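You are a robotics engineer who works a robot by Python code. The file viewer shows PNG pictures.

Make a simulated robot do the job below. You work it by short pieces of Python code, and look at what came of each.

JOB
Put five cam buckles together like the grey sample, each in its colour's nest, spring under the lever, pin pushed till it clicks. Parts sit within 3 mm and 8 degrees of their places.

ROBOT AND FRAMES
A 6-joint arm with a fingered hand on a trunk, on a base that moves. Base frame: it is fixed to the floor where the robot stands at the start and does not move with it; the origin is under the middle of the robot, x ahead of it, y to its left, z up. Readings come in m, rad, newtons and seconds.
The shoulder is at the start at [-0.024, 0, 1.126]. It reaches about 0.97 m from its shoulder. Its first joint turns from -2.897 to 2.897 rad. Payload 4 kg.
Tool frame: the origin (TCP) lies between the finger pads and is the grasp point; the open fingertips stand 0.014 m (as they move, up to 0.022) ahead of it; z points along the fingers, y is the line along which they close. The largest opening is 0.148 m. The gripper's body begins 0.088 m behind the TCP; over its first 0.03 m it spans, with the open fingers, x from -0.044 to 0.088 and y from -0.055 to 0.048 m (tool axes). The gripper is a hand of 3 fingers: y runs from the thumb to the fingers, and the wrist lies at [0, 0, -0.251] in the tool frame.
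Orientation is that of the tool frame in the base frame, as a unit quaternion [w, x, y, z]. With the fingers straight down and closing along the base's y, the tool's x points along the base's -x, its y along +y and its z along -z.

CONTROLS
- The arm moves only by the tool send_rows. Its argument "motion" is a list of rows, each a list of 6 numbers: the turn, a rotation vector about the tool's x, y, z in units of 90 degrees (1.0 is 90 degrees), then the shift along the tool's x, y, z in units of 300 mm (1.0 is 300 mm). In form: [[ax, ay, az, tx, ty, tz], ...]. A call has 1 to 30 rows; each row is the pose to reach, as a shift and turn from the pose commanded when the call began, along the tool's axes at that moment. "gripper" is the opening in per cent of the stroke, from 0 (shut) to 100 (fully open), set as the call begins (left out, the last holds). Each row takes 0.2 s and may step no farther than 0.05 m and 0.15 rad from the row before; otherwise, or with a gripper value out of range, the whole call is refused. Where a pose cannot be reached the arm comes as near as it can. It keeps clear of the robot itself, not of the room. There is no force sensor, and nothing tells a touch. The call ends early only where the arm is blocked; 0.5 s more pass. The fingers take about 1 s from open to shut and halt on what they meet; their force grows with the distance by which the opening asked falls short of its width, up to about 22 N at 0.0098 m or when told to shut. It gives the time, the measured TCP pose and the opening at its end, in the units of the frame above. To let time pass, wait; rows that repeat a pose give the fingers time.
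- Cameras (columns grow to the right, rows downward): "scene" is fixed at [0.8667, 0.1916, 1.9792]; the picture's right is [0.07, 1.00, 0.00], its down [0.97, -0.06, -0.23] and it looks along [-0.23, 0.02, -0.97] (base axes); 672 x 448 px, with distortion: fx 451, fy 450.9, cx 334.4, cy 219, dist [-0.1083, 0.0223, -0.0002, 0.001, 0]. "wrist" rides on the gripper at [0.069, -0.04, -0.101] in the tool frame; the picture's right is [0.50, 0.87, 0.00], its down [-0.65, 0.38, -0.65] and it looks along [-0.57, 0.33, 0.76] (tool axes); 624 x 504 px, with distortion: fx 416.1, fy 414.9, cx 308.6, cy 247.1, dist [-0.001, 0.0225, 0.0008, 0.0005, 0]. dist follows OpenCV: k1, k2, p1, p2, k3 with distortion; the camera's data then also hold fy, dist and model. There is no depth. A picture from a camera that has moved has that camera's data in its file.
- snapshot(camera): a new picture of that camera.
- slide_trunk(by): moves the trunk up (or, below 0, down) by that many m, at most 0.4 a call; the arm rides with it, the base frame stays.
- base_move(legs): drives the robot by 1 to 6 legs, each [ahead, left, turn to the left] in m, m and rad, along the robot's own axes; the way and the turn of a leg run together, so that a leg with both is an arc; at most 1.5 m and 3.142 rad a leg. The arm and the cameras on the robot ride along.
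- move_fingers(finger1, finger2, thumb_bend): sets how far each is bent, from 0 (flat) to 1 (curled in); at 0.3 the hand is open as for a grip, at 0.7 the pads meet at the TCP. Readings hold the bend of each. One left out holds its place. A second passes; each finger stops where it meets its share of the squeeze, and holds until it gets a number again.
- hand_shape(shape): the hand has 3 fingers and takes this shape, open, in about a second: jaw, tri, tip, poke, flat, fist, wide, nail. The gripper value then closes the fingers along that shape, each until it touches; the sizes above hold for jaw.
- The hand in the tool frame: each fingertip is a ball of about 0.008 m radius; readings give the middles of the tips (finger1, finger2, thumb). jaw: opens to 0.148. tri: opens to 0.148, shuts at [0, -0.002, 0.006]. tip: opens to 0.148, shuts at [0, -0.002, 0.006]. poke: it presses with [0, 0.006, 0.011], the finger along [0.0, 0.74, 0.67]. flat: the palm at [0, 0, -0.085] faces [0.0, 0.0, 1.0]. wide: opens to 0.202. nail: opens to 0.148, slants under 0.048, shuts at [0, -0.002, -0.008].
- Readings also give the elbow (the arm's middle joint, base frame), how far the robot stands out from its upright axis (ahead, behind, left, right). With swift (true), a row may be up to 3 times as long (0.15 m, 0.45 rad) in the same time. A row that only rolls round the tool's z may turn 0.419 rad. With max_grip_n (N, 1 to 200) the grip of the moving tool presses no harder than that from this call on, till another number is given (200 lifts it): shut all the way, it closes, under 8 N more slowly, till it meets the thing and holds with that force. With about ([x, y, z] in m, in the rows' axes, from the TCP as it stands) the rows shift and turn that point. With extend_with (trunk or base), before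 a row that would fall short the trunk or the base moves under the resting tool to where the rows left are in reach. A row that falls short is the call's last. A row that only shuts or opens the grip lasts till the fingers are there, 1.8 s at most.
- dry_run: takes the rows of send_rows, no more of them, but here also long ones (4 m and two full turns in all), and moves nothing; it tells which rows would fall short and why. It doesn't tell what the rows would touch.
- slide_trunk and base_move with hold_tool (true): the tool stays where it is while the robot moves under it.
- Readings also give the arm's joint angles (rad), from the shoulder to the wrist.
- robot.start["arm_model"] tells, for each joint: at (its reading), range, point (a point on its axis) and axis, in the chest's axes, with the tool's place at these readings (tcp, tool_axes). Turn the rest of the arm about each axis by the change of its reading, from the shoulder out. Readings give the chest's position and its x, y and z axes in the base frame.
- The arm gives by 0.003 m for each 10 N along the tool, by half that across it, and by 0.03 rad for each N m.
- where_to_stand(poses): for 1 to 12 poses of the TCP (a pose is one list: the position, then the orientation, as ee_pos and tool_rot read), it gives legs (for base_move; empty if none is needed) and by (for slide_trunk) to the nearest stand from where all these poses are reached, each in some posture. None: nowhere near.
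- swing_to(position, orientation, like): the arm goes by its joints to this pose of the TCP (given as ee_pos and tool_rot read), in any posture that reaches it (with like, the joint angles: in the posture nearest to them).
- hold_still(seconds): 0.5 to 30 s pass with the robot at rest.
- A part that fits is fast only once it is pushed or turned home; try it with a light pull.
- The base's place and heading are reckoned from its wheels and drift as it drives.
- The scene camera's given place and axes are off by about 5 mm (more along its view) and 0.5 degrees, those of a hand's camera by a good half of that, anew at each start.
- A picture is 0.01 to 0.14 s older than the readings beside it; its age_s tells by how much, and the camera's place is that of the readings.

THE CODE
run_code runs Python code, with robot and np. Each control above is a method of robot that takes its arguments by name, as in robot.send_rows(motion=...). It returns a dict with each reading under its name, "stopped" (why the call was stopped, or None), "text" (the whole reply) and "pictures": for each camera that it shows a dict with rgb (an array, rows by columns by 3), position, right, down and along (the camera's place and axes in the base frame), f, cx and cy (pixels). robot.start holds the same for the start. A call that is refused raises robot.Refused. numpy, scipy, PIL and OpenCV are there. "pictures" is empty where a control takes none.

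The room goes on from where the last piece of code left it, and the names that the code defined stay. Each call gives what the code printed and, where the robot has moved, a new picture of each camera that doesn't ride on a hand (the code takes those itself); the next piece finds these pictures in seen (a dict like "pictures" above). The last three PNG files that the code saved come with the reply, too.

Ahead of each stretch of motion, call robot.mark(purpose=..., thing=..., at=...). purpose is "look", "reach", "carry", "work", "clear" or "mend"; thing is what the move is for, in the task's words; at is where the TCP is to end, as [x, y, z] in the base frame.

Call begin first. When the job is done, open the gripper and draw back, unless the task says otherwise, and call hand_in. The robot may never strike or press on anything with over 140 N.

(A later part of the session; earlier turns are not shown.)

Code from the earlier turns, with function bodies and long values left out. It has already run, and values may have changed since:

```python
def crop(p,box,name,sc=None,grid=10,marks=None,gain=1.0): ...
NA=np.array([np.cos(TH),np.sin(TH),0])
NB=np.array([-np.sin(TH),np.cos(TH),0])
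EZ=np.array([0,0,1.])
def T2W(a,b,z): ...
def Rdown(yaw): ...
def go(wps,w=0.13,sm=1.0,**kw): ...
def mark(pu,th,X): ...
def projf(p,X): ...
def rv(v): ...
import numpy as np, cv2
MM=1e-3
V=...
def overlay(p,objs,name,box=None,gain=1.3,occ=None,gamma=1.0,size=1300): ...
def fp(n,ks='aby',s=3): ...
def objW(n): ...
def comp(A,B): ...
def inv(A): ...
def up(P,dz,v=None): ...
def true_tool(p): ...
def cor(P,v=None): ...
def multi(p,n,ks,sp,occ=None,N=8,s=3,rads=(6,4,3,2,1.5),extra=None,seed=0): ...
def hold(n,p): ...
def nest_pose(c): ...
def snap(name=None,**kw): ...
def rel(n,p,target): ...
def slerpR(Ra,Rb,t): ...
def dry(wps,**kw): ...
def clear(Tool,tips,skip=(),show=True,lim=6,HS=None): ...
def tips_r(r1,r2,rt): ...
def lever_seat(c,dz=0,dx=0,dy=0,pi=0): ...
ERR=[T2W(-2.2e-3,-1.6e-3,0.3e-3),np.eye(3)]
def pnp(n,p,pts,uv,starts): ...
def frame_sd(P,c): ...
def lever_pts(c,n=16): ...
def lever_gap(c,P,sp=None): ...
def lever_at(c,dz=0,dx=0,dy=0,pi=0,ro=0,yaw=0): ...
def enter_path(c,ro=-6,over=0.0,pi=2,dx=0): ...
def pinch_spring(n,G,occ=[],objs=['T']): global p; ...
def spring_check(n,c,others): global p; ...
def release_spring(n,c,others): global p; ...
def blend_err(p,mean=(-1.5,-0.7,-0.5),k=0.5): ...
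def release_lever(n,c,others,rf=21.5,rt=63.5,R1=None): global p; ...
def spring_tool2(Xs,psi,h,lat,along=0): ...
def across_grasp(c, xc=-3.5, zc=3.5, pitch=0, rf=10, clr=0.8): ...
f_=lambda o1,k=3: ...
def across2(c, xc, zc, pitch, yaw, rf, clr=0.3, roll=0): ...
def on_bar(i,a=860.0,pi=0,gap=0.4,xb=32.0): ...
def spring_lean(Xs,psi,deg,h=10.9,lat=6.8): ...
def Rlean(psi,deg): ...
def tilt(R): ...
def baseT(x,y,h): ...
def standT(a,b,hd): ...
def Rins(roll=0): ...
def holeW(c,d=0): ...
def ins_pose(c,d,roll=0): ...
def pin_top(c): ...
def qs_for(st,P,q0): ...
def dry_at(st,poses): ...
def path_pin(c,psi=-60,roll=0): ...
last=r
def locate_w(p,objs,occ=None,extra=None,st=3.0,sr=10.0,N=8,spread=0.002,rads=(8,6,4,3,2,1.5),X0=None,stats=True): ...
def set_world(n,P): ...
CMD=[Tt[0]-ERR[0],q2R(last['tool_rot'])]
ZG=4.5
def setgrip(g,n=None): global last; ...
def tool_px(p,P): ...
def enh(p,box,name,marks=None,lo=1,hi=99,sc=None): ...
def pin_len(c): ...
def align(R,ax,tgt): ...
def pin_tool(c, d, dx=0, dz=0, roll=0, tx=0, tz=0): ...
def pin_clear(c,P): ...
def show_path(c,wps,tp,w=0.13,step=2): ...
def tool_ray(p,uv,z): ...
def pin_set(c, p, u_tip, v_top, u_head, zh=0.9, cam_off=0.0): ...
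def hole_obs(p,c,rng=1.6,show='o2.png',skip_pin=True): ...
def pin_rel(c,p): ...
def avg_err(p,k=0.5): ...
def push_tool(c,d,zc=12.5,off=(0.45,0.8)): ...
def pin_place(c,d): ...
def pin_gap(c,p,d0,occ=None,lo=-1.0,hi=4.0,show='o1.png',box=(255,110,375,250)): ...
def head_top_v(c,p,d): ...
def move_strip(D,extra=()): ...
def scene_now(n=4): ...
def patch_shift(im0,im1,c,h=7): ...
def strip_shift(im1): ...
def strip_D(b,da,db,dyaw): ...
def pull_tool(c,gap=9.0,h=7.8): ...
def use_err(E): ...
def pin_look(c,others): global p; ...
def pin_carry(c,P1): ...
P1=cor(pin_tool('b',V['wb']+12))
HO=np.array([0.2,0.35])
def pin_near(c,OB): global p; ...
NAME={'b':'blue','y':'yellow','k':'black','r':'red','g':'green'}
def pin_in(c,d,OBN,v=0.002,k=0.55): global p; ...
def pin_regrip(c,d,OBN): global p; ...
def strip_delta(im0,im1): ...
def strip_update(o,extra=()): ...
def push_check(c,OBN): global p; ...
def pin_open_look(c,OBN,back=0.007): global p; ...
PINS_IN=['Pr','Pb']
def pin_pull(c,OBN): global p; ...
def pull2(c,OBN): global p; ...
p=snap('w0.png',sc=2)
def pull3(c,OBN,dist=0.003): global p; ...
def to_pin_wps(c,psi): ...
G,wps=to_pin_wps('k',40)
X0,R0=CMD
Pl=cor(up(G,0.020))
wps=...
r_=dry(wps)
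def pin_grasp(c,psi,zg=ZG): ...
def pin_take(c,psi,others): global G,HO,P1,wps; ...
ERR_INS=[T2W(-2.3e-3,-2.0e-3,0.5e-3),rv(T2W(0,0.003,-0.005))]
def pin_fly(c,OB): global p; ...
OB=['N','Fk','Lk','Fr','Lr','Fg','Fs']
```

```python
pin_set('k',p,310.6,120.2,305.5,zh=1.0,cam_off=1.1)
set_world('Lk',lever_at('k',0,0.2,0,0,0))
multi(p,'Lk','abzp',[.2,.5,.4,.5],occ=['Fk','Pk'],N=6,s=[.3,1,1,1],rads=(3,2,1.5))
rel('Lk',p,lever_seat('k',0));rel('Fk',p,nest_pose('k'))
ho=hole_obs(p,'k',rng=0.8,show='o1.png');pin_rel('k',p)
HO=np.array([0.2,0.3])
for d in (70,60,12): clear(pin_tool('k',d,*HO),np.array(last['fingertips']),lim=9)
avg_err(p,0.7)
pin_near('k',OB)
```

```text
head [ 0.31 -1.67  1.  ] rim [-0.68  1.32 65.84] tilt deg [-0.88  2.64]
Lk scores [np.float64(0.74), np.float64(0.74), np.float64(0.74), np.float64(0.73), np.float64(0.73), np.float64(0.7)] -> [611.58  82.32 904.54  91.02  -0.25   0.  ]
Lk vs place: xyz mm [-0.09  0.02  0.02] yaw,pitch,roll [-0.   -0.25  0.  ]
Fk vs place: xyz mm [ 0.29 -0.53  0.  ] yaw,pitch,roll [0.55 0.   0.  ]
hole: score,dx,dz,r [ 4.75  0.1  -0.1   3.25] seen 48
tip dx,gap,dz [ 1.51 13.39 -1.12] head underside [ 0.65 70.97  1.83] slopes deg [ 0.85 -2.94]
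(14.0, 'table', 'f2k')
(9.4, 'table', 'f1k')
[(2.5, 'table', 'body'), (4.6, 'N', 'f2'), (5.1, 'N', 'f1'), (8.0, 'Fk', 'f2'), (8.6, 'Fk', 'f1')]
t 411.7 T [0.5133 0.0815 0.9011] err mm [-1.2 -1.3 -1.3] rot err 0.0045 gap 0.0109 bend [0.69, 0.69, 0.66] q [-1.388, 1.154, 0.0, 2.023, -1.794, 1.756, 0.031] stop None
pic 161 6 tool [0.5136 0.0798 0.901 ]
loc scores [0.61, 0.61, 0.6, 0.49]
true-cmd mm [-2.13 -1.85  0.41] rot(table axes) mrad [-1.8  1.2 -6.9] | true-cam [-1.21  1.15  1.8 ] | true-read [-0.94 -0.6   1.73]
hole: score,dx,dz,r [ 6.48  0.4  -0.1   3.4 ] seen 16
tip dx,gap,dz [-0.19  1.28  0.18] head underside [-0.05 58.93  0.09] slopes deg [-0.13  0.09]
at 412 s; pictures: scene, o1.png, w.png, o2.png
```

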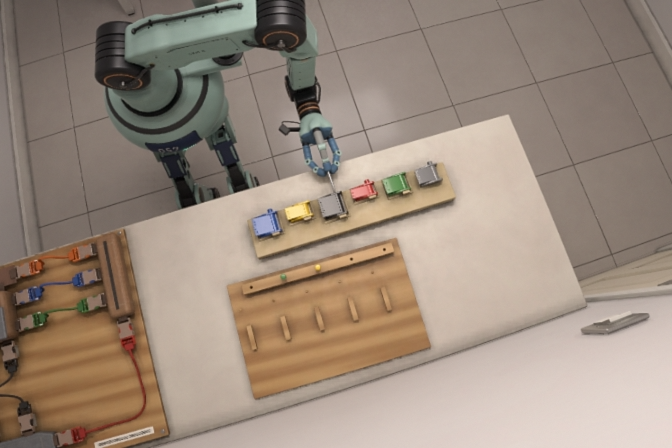

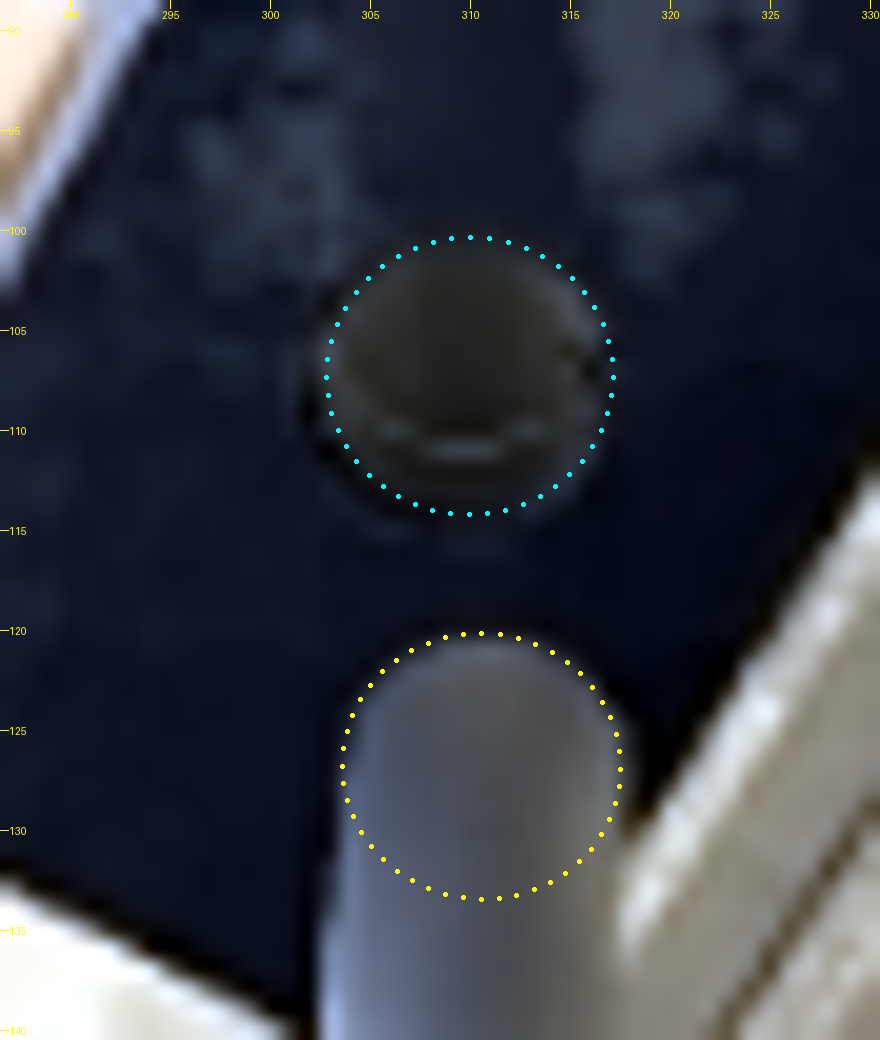

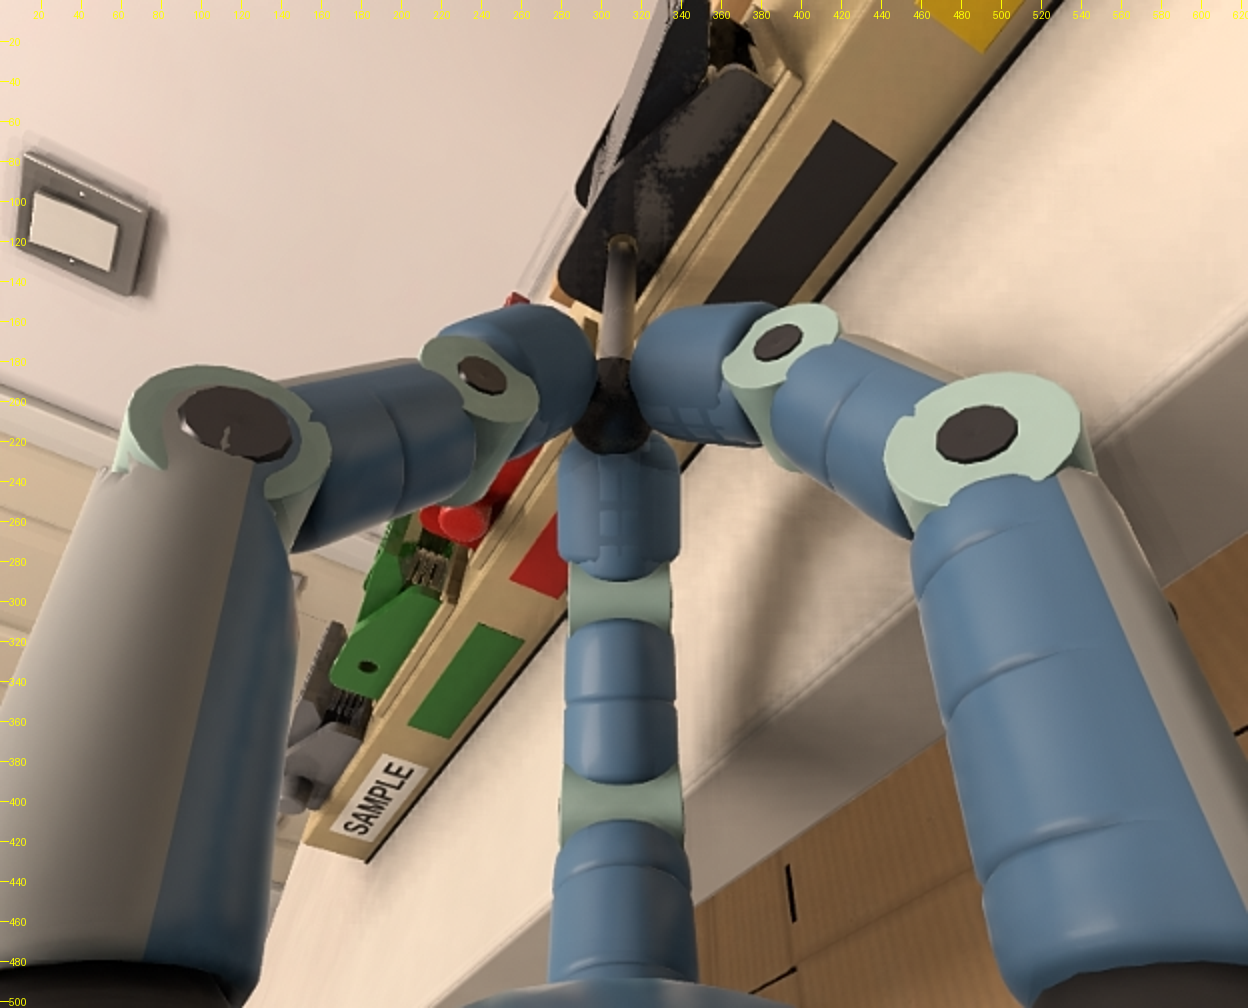

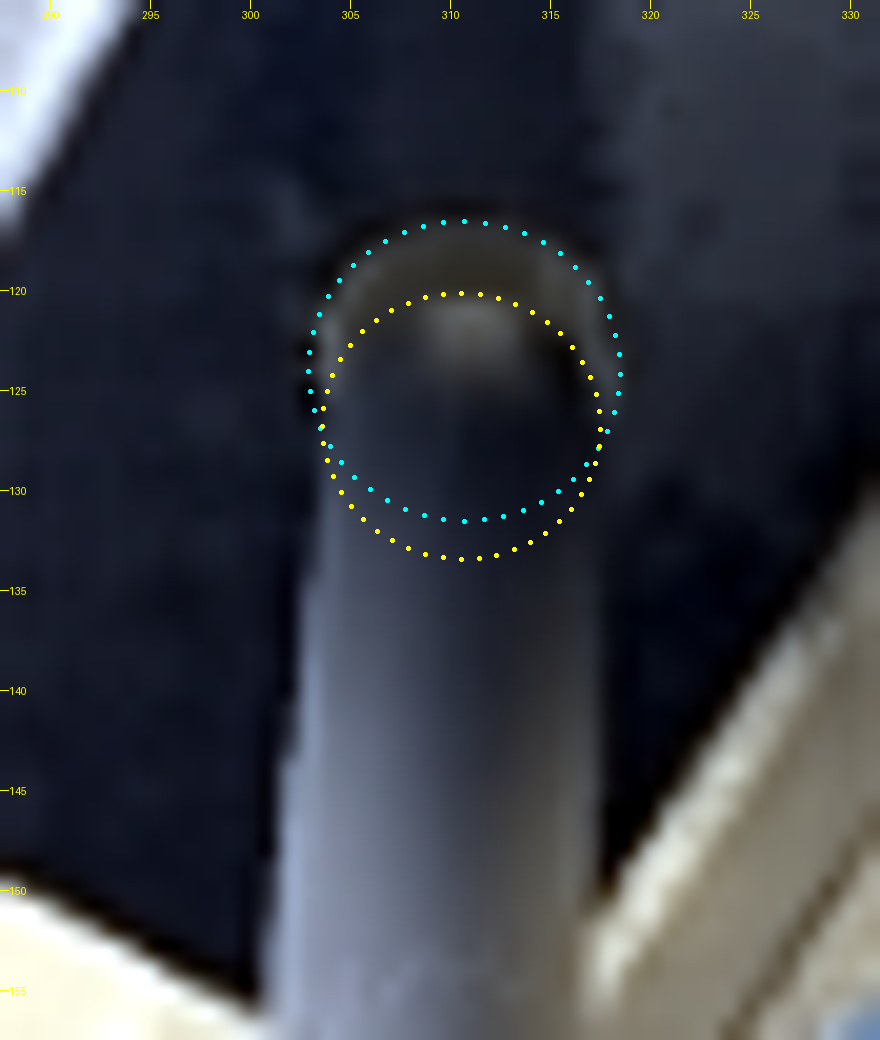

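```python
mark('work','black pin',pin_tool('k',12)[0])
OBN=['N','Fr','Fg','Fs']
HO=np.array([0.25,0.15])
pin_in('k',V['wk']-11,OBN)
```

```text
t 413.4 T [0.5257 0.0826 0.9019] err mm [-1.2 -0.6 -0.5] rot err 0.0045 gap 0.0109 bend [0.69, 0.69, 0.66] q [-1.358, 1.148, 0.0, 2.016, -1.827, 1.754, 0.019] stop None
[[9.1, 5.2, 5.1], [-8.4, 4.9, 5.0], [1.3, -13.1, 5.5]]
pic 162 6 tool [0.5249 0.0822 0.9024]
loc scores [0.57, 0.57, 0.56, 0.5]
true-cmd mm [-2.3  -1.26  1.24] rot(table axes) mrad [-1.2  5.9 -8.2] | true-cam [-0.33 -0.25  1.27] | true-read [-1.15 -0.66  1.74]
Fk scores [np.float64(0.6), np.float64(0.6), np.float64(0.59), np.float64(0.58)] -> [611.1   69.   891.52  90.86   0.     0.  ]
tip dx,gap,dz [  0.92 -11.63   0.61] head underside [ 0.88 46.03  0.84] slopes deg [ 0.04 -0.23]
at 413 s; pictures: scene, w.png, o1.png
```

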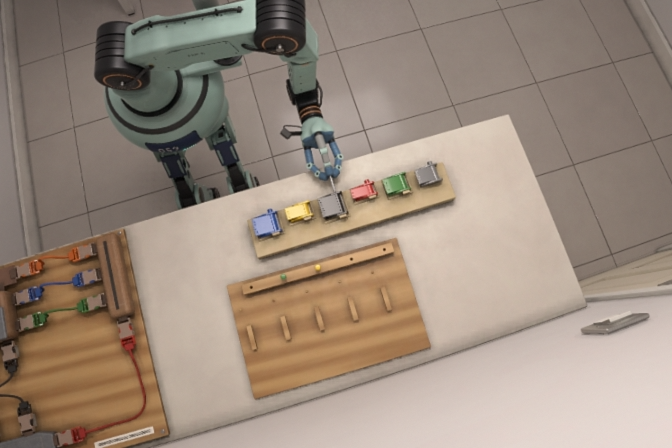

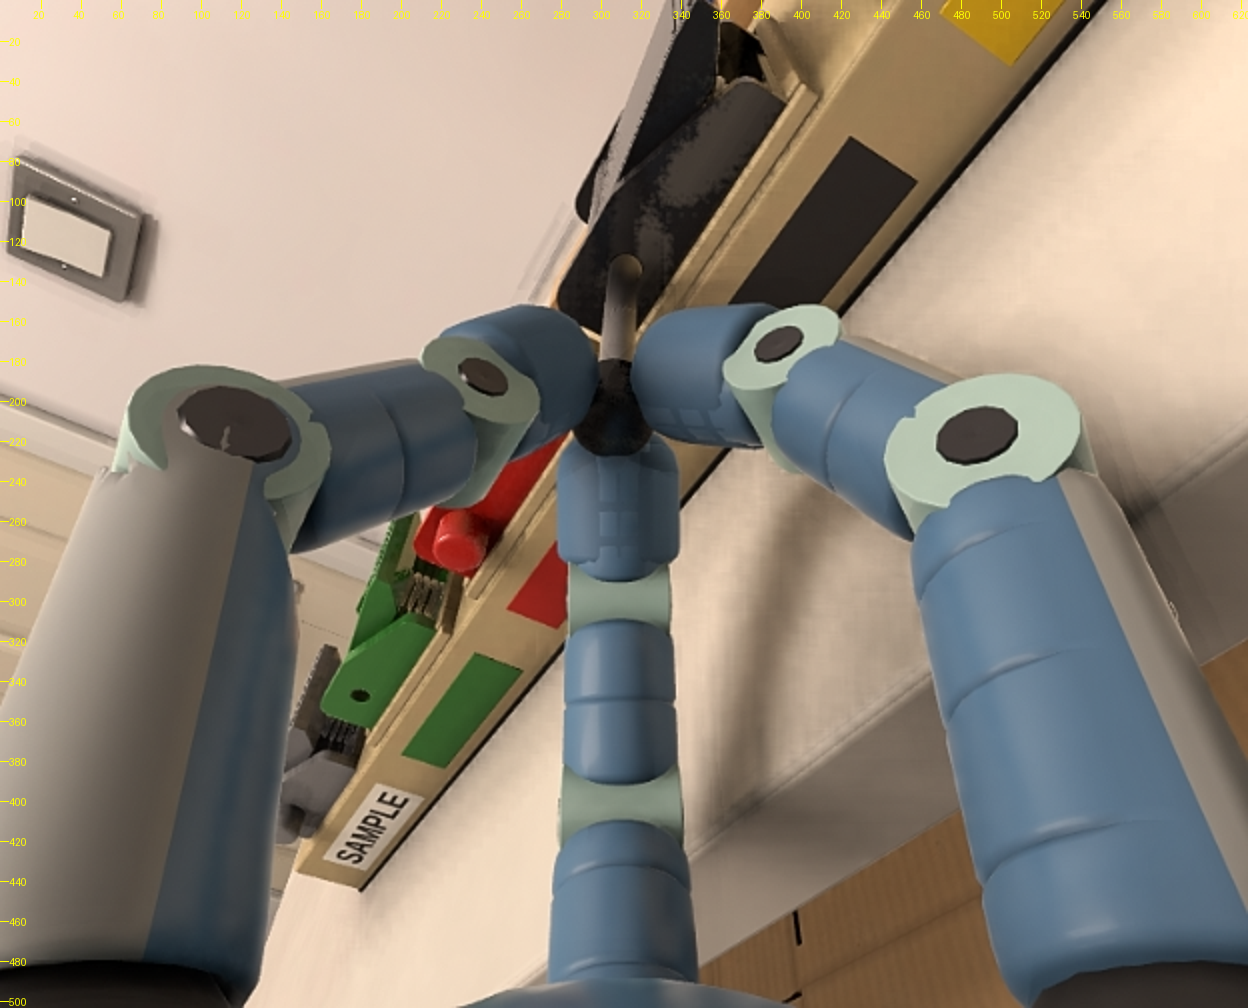

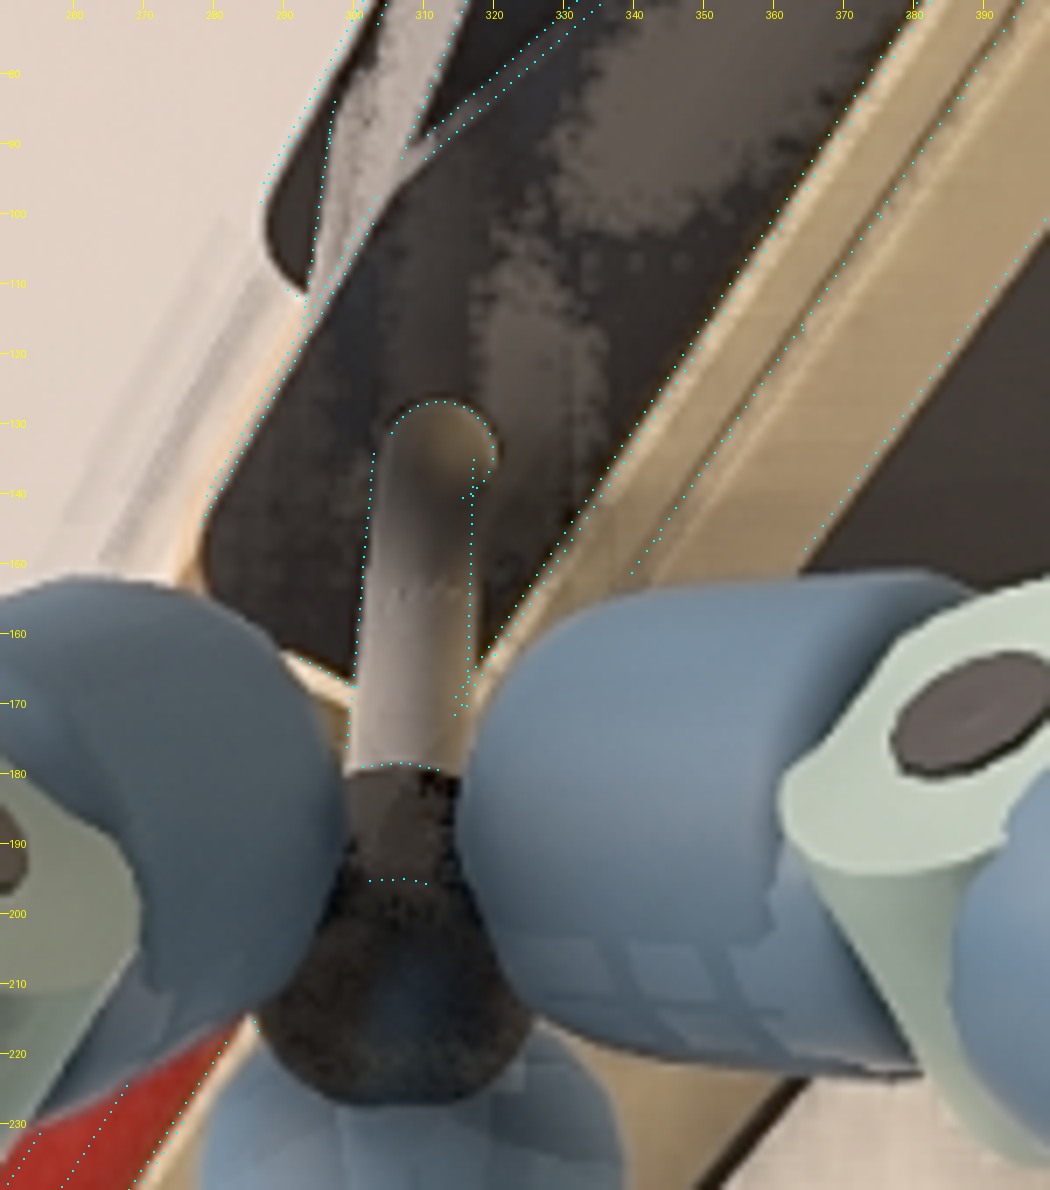

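```python
import inspect
sc0=scene_now()
pin_in('k',25,OBN,v=0.003,k=0.5)
sc1=scene_now();o=strip_delta(sc0,sc1)
```

```text
t 415.4 T [0.5453 0.0821 0.9019] err mm [-2.8 -1.  -0.1] rot err 0.0048 gap 0.011 bend [0.69, 0.69, 0.66] q [-1.307, 1.143, 0.0, 2.005, -1.88, 1.751, 0.003] stop None
[[9.1, 5.2, 5.1], [-9.8, 5.5, 5.7], [1.3, -13.1, 5.5]]
pic 163 6 tool [0.5445 0.0813 0.9026]
loc scores [0.56, 0.55, 0.55, 0.53]
true-cmd mm [-3.7  -1.66  1.32] rot(table axes) mrad [-0.9  6.1 -7.8] | true-cam [-0.16  0.12  0.74] | true-read [-0.94 -0.67  1.45]
Fk scores [np.float64(0.57), np.float64(0.57), np.float64(0.55), np.float64(0.49)] -> [611.97  68.85 891.52  90.84   0.     0.  ]
tip dx,gap,dz [  0.23 -30.48   0.44] head underside [ 0.26 27.18  0.57] slopes deg [-0.03 -0.12]
strip ends moved (right,left) mm [0.01 0.03] [0.02 0.12]
at 415 s; pictures: scene, w.png, o1.png
```

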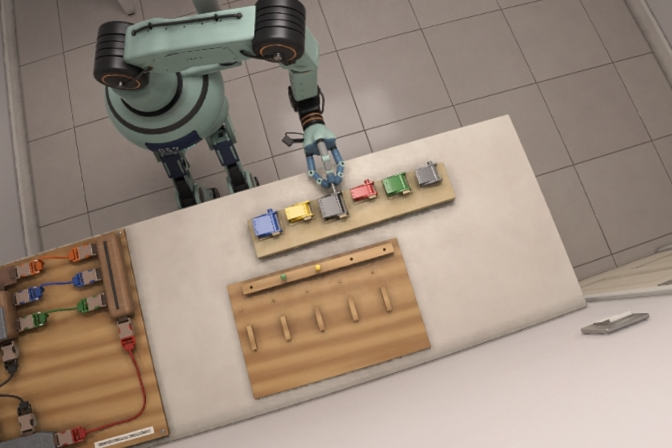

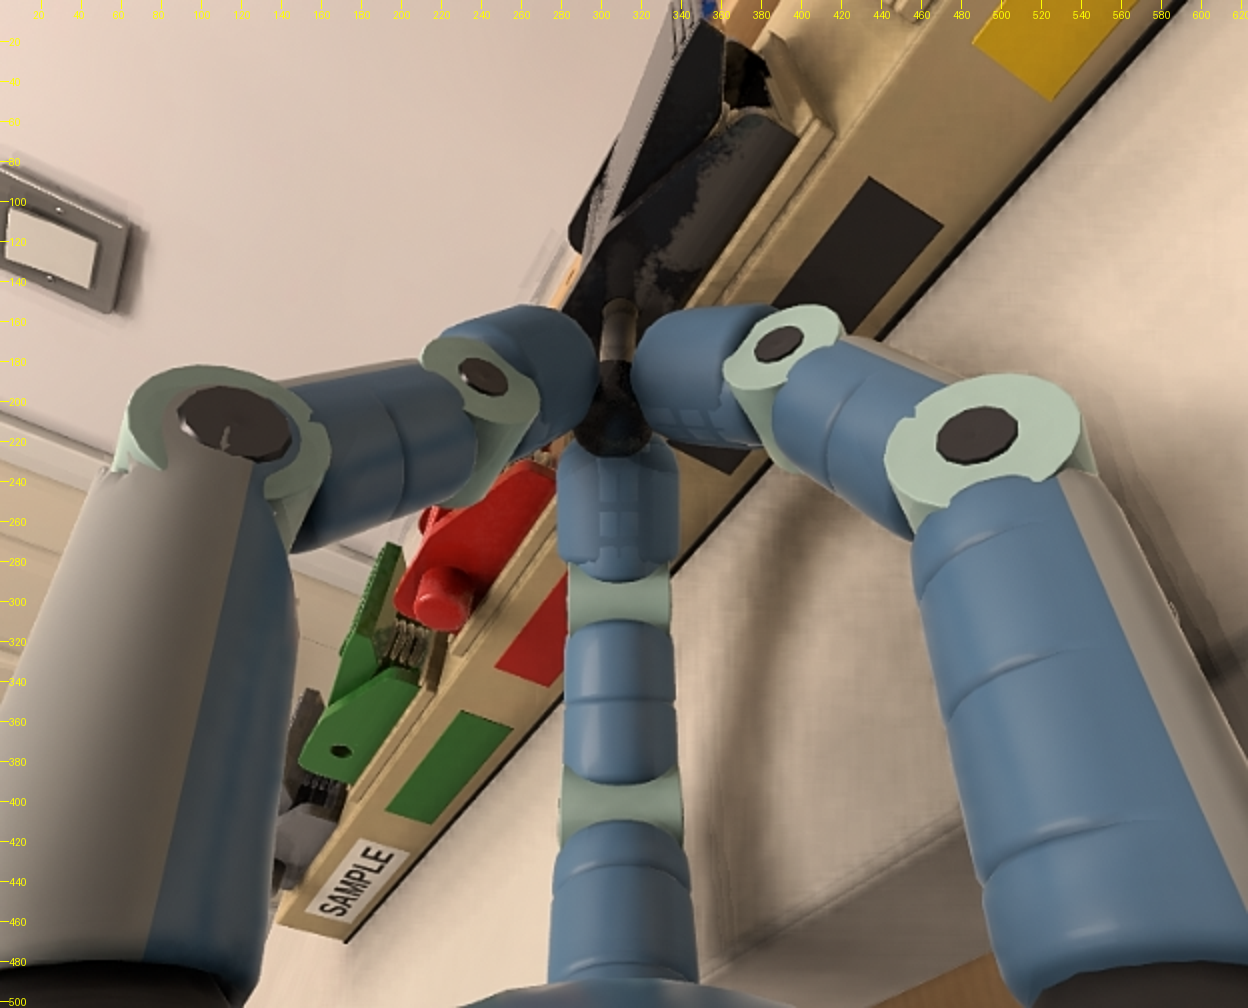

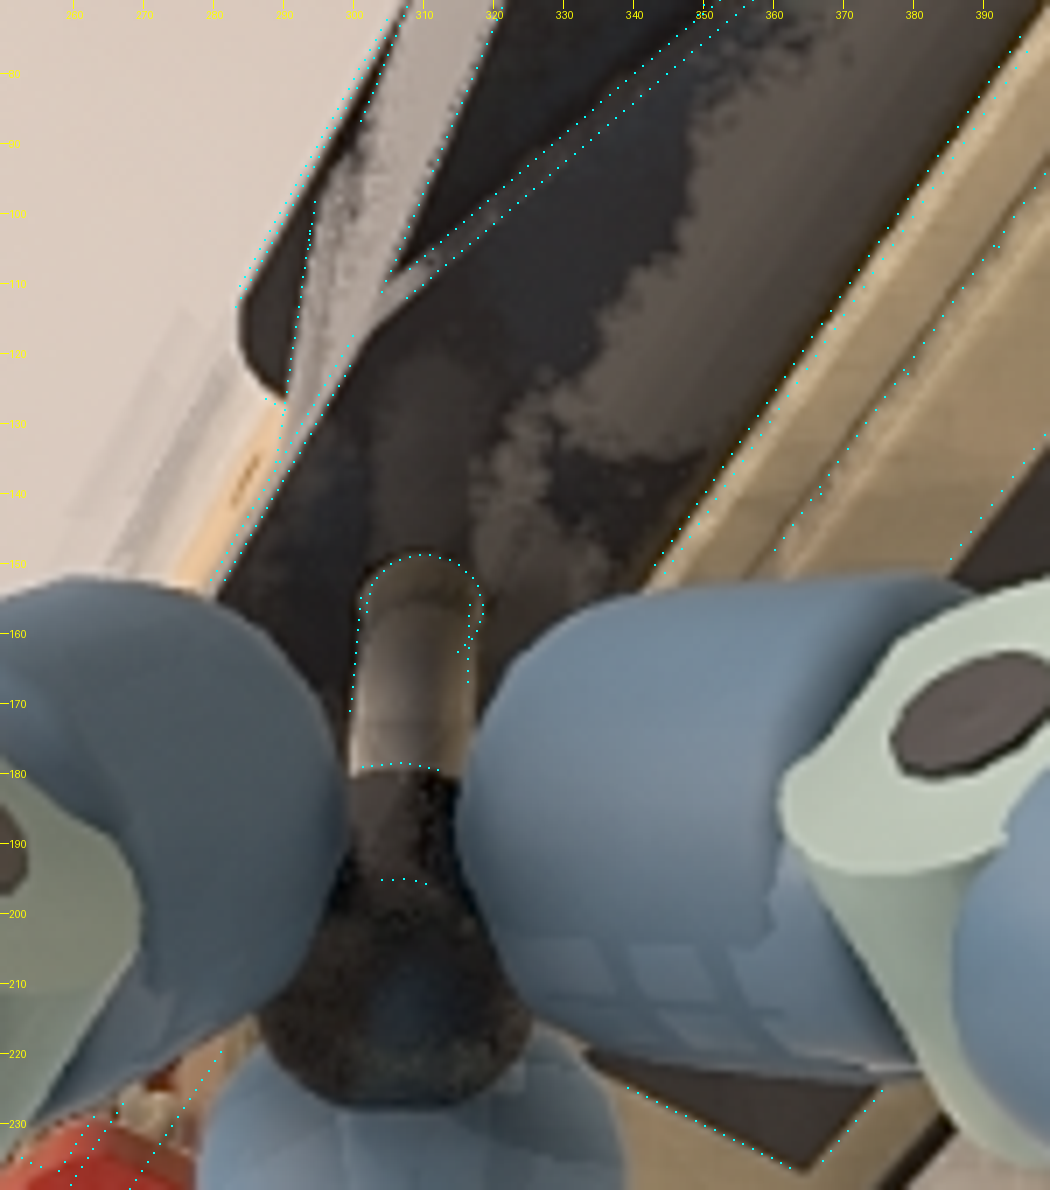

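```python
pin_in('k',11,OBN,v=0.003,k=0.4)
sc1=scene_now();o=strip_delta(sc0,sc1)
```

```text
t 417.1 T [0.5583 0.0816 0.9016] err mm [-5.1 -1.7 -0.3] rot err 0.0051 gap 0.0117 bend [0.69, 0.69, 0.66] q [-1.276, 1.143, 0.0, 1.993, -1.915, 1.747, -0.01] stop None
[[9.1, 5.2, 5.1], [-9.8, 5.5, 5.7], [1.3, -13.1, 5.5]]
pic 164 6 tool [0.5584 0.0819 0.901 ]
loc scores [0.55, 0.49, 0.35, 0.34]
true-cmd mm [-6.1  -1.75  0.98] rot(table axes) mrad [-2.4  5.4 -7.1] | true-cam [-1.12 -0.4   1.89] | true-read [-0.97 -0.09  1.24]
Fk scores [np.float64(0.61), np.float64(0.61), np.float64(0.61), np.float64(0.61)] -> [612.68  68.98 891.52  90.75   0.     0.  ]
tip dx,gap,dz [  0.04 -42.75   0.03] head underside [-0.07 14.91  0.07] slopes deg [ 0.11 -0.04]
strip ends moved (right,left) mm [0.06 0.01] [0.02 0.06]
at 417 s; pictures: scene, w.png, o1.png
```

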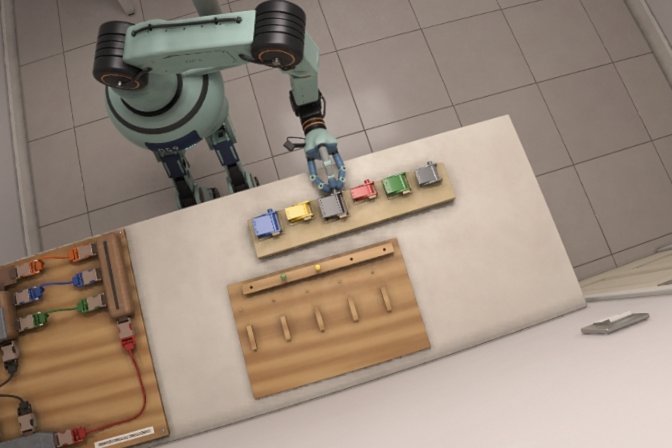

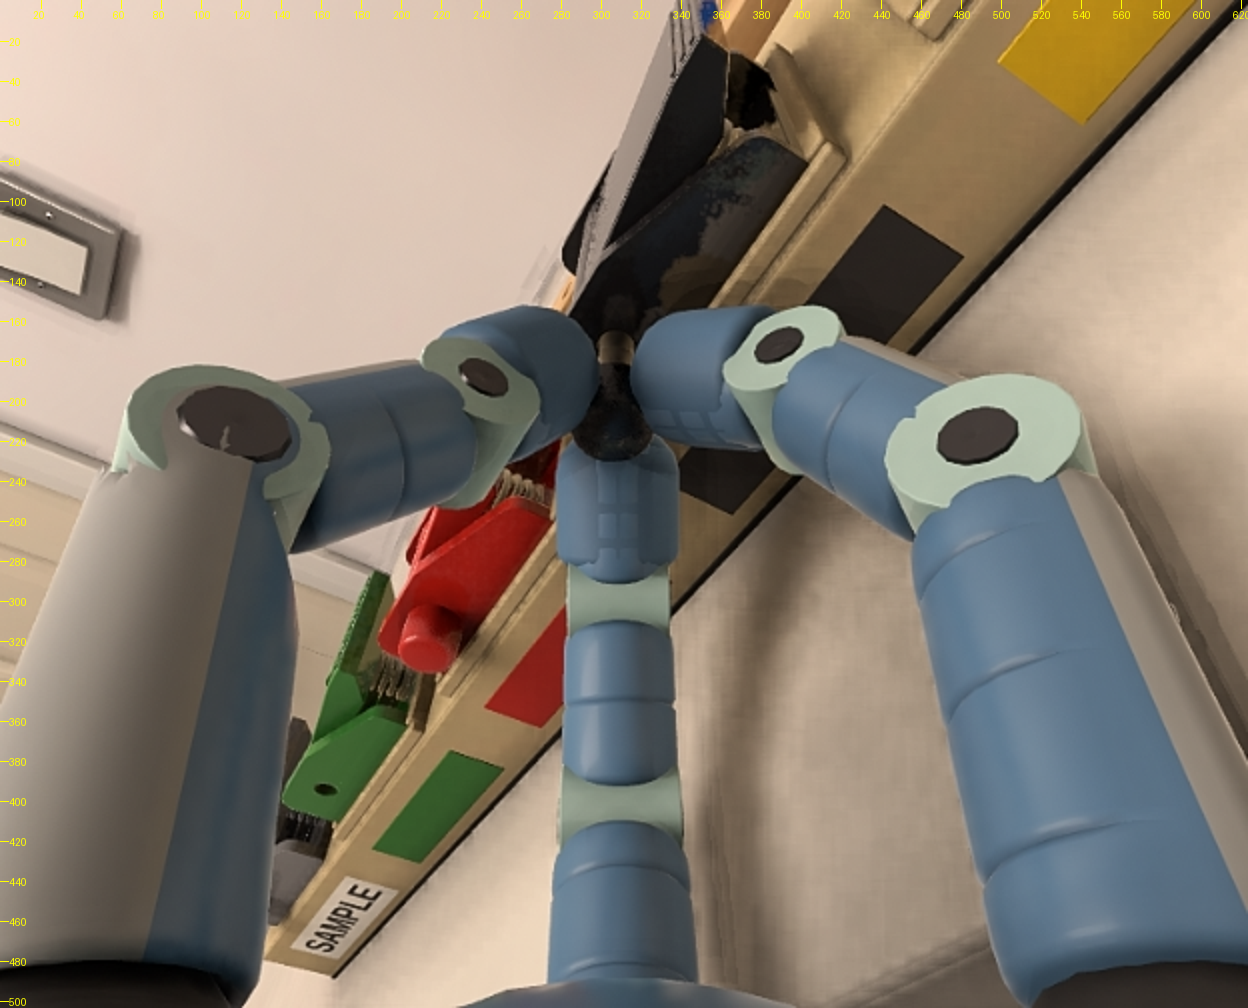

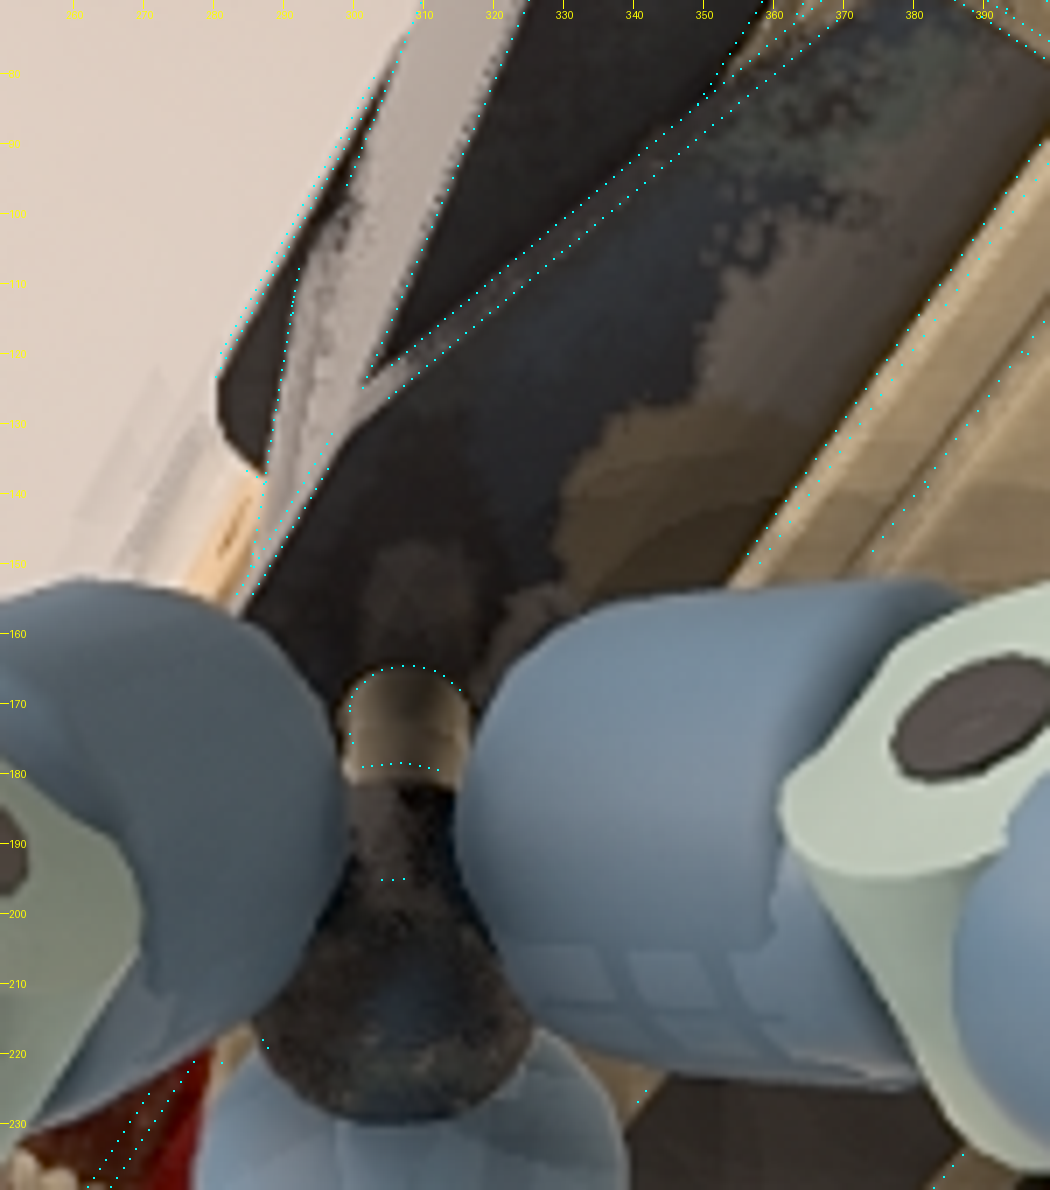

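```python
ERR[0]=ERR[0]+NA*(-2.3e-3-ERR[0]@NA)
print(ERR[0])
d_=pin_regrip('k',16,OBN)
```

```text
[-0.0019 -0.0021  0.0011]
t 418.0 T [0.5588 0.0814 0.902 ] err mm [-1.7 -1.9  0.1] rot err 0.0065 gap 0.0202 bend [0.67, 0.67, 0.64] q [-1.276, 1.14, 0.0, 1.995, -1.913, 1.747, -0.009] stop None
t 419.0 T [0.5395 0.0822 0.9037] err mm [-1.4 -1.1 -0.7] rot err 0.006 gap 0.0198 bend [0.65, 0.65, 0.65] q [-1.325, 1.108, 0.0, 2.044, -1.876, 1.709, 0.0] stop None
pic 165 6 tool [0.5381 0.0812 0.9057]
loc scores [0.57, 0.57, 0.56, 0.52]
true-cmd mm [-2.31 -1.72  1.67] rot(table axes) mrad [-2.8  5.6 -4.4] | true-cam [0.54 0.36 0.35] | true-read [-0.88 -0.61  2.34]
Fk scores [np.float64(0.6), np.float64(0.6), np.float64(0.59), np.float64(0.57)] -> [611.92  68.71 891.52  90.66   0.     0.  ]
head gap candidates [(0.61, 14.0), (0.59, 14.25), (0.56, 13.75), (0.48, 14.5), (0.48, 13.5)]
at 419 s; pictures: scene, w.png, o1.png
```

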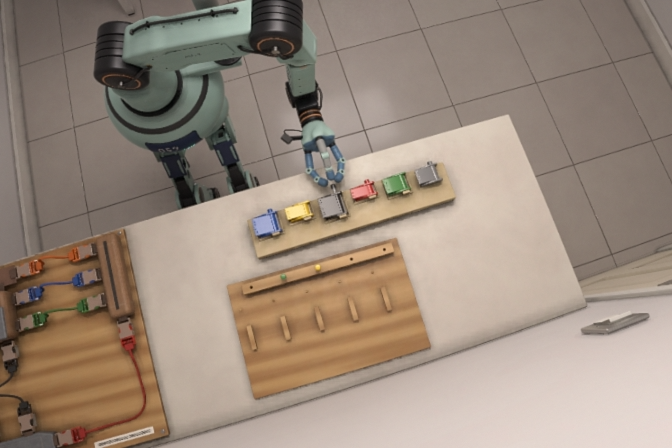

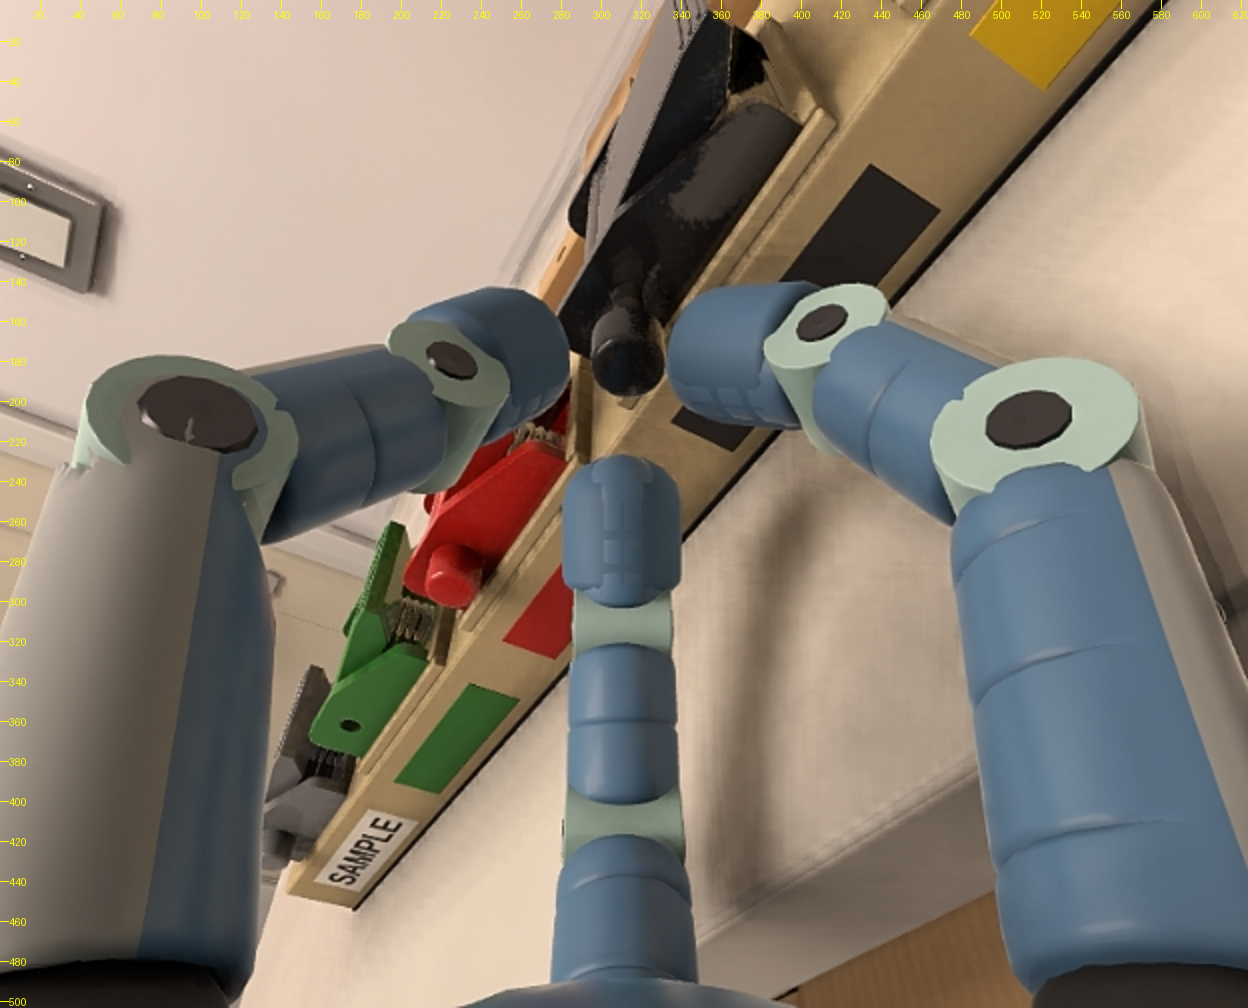

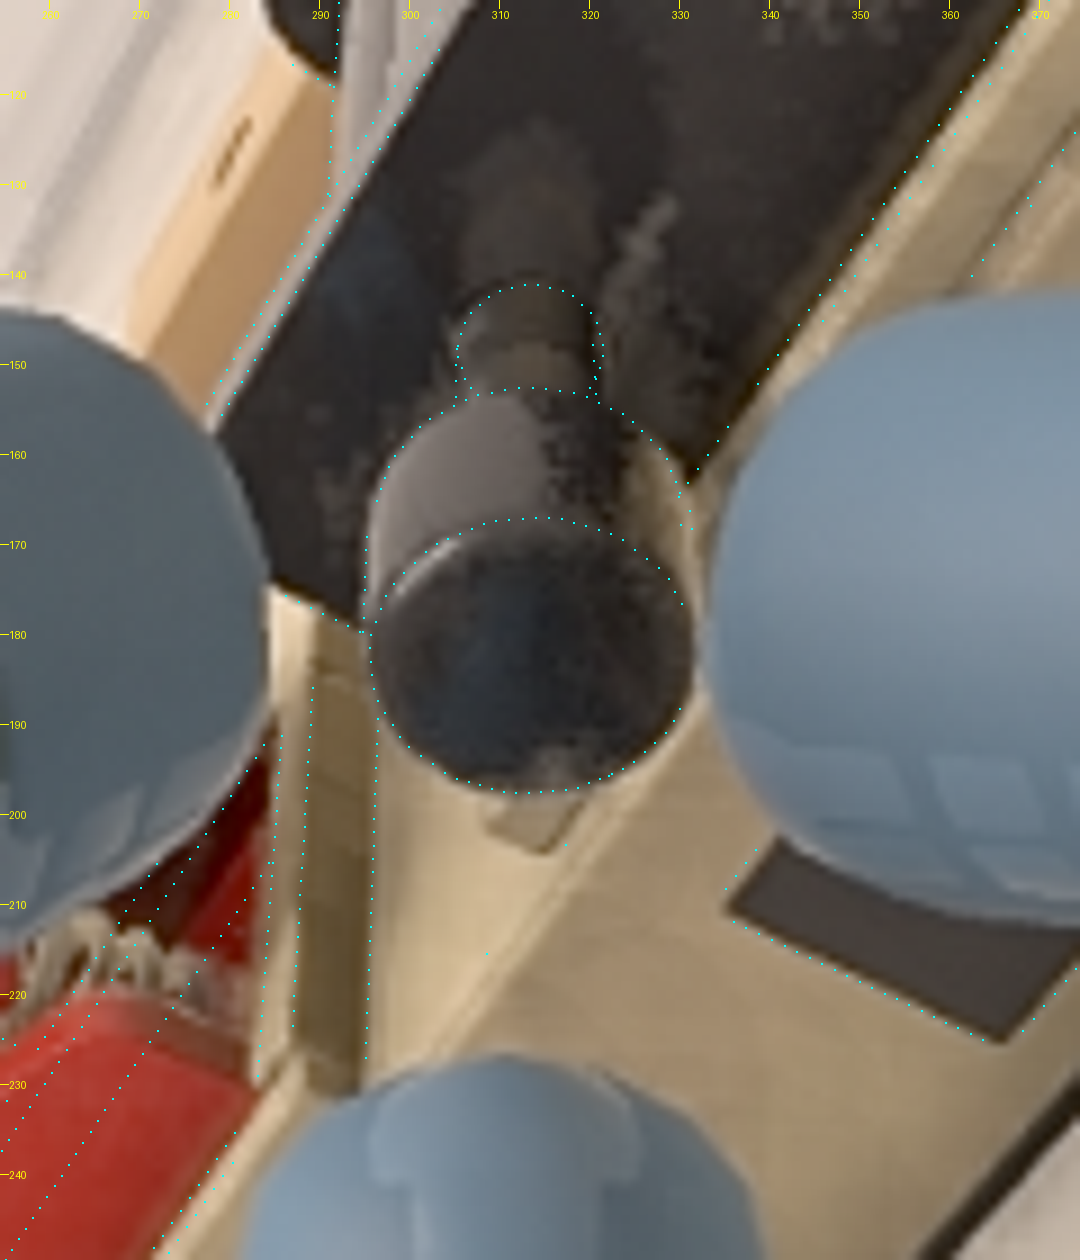

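```python
sc0=scene_now();avg_err(p,0.4);setgrip(0,30)
go([cor(push_tool('k',d_),0.003),cor(push_tool('k',-3.0),0.002)],sm=0)
sc1=scene_now();o=strip_delta(sc0,sc1);strip_update(o,PINS_IN);sc0=sc1
push_check('k',OBN)
```

```text
t 420.3 T [0.5391 0.0824 0.9035] err mm [-1.8 -0.9 -0.9] rot err 0.006 gap 0.0 bend [0.7, 0.7, 0.7] q [-1.328, 1.108, 0.0, 2.042, -1.874, 1.709, 0.0] stop None
[[5.0, 4.2, 6.8], [-6.0, 4.1, 6.0], [0.3, -5.9, 6.4]]
t 422.9 T [0.5599 0.0818 0.9042] err mm [-4.3 -1.6  0.1] rot err 0.005 gap 0.0 bend [0.71, 0.71, 0.7] q [-1.276, 1.105, 0.0, 2.026, -1.927, 1.702, -0.021] stop None
strip ends moved (right,left) mm [ 0.07 -0.01] [-0.   -0.05]
[[2.4, 2.1, 5.0], [-4.7, 2.4, 5.5], [0.1, -3.6, 6.0]]
pic 166 6 tool [0.5588 0.0802 0.9044]
loc scores [0.58, 0.58, 0.52, 0.41]
true-cmd mm [-6.03 -2.38  1.19] rot(table axes) mrad [-6.2  1.2 -6.5] | true-cam [-0.59  0.86  0.9 ] | true-read [-1.71 -0.73  1.11]
head gap by TCP 0.78 [(0, 161.4), (1, 162.8), (2, 164.3), (4, 167.4), (8, 173.6)]
at 423 s; pictures: scene, w.png, o1.png
```

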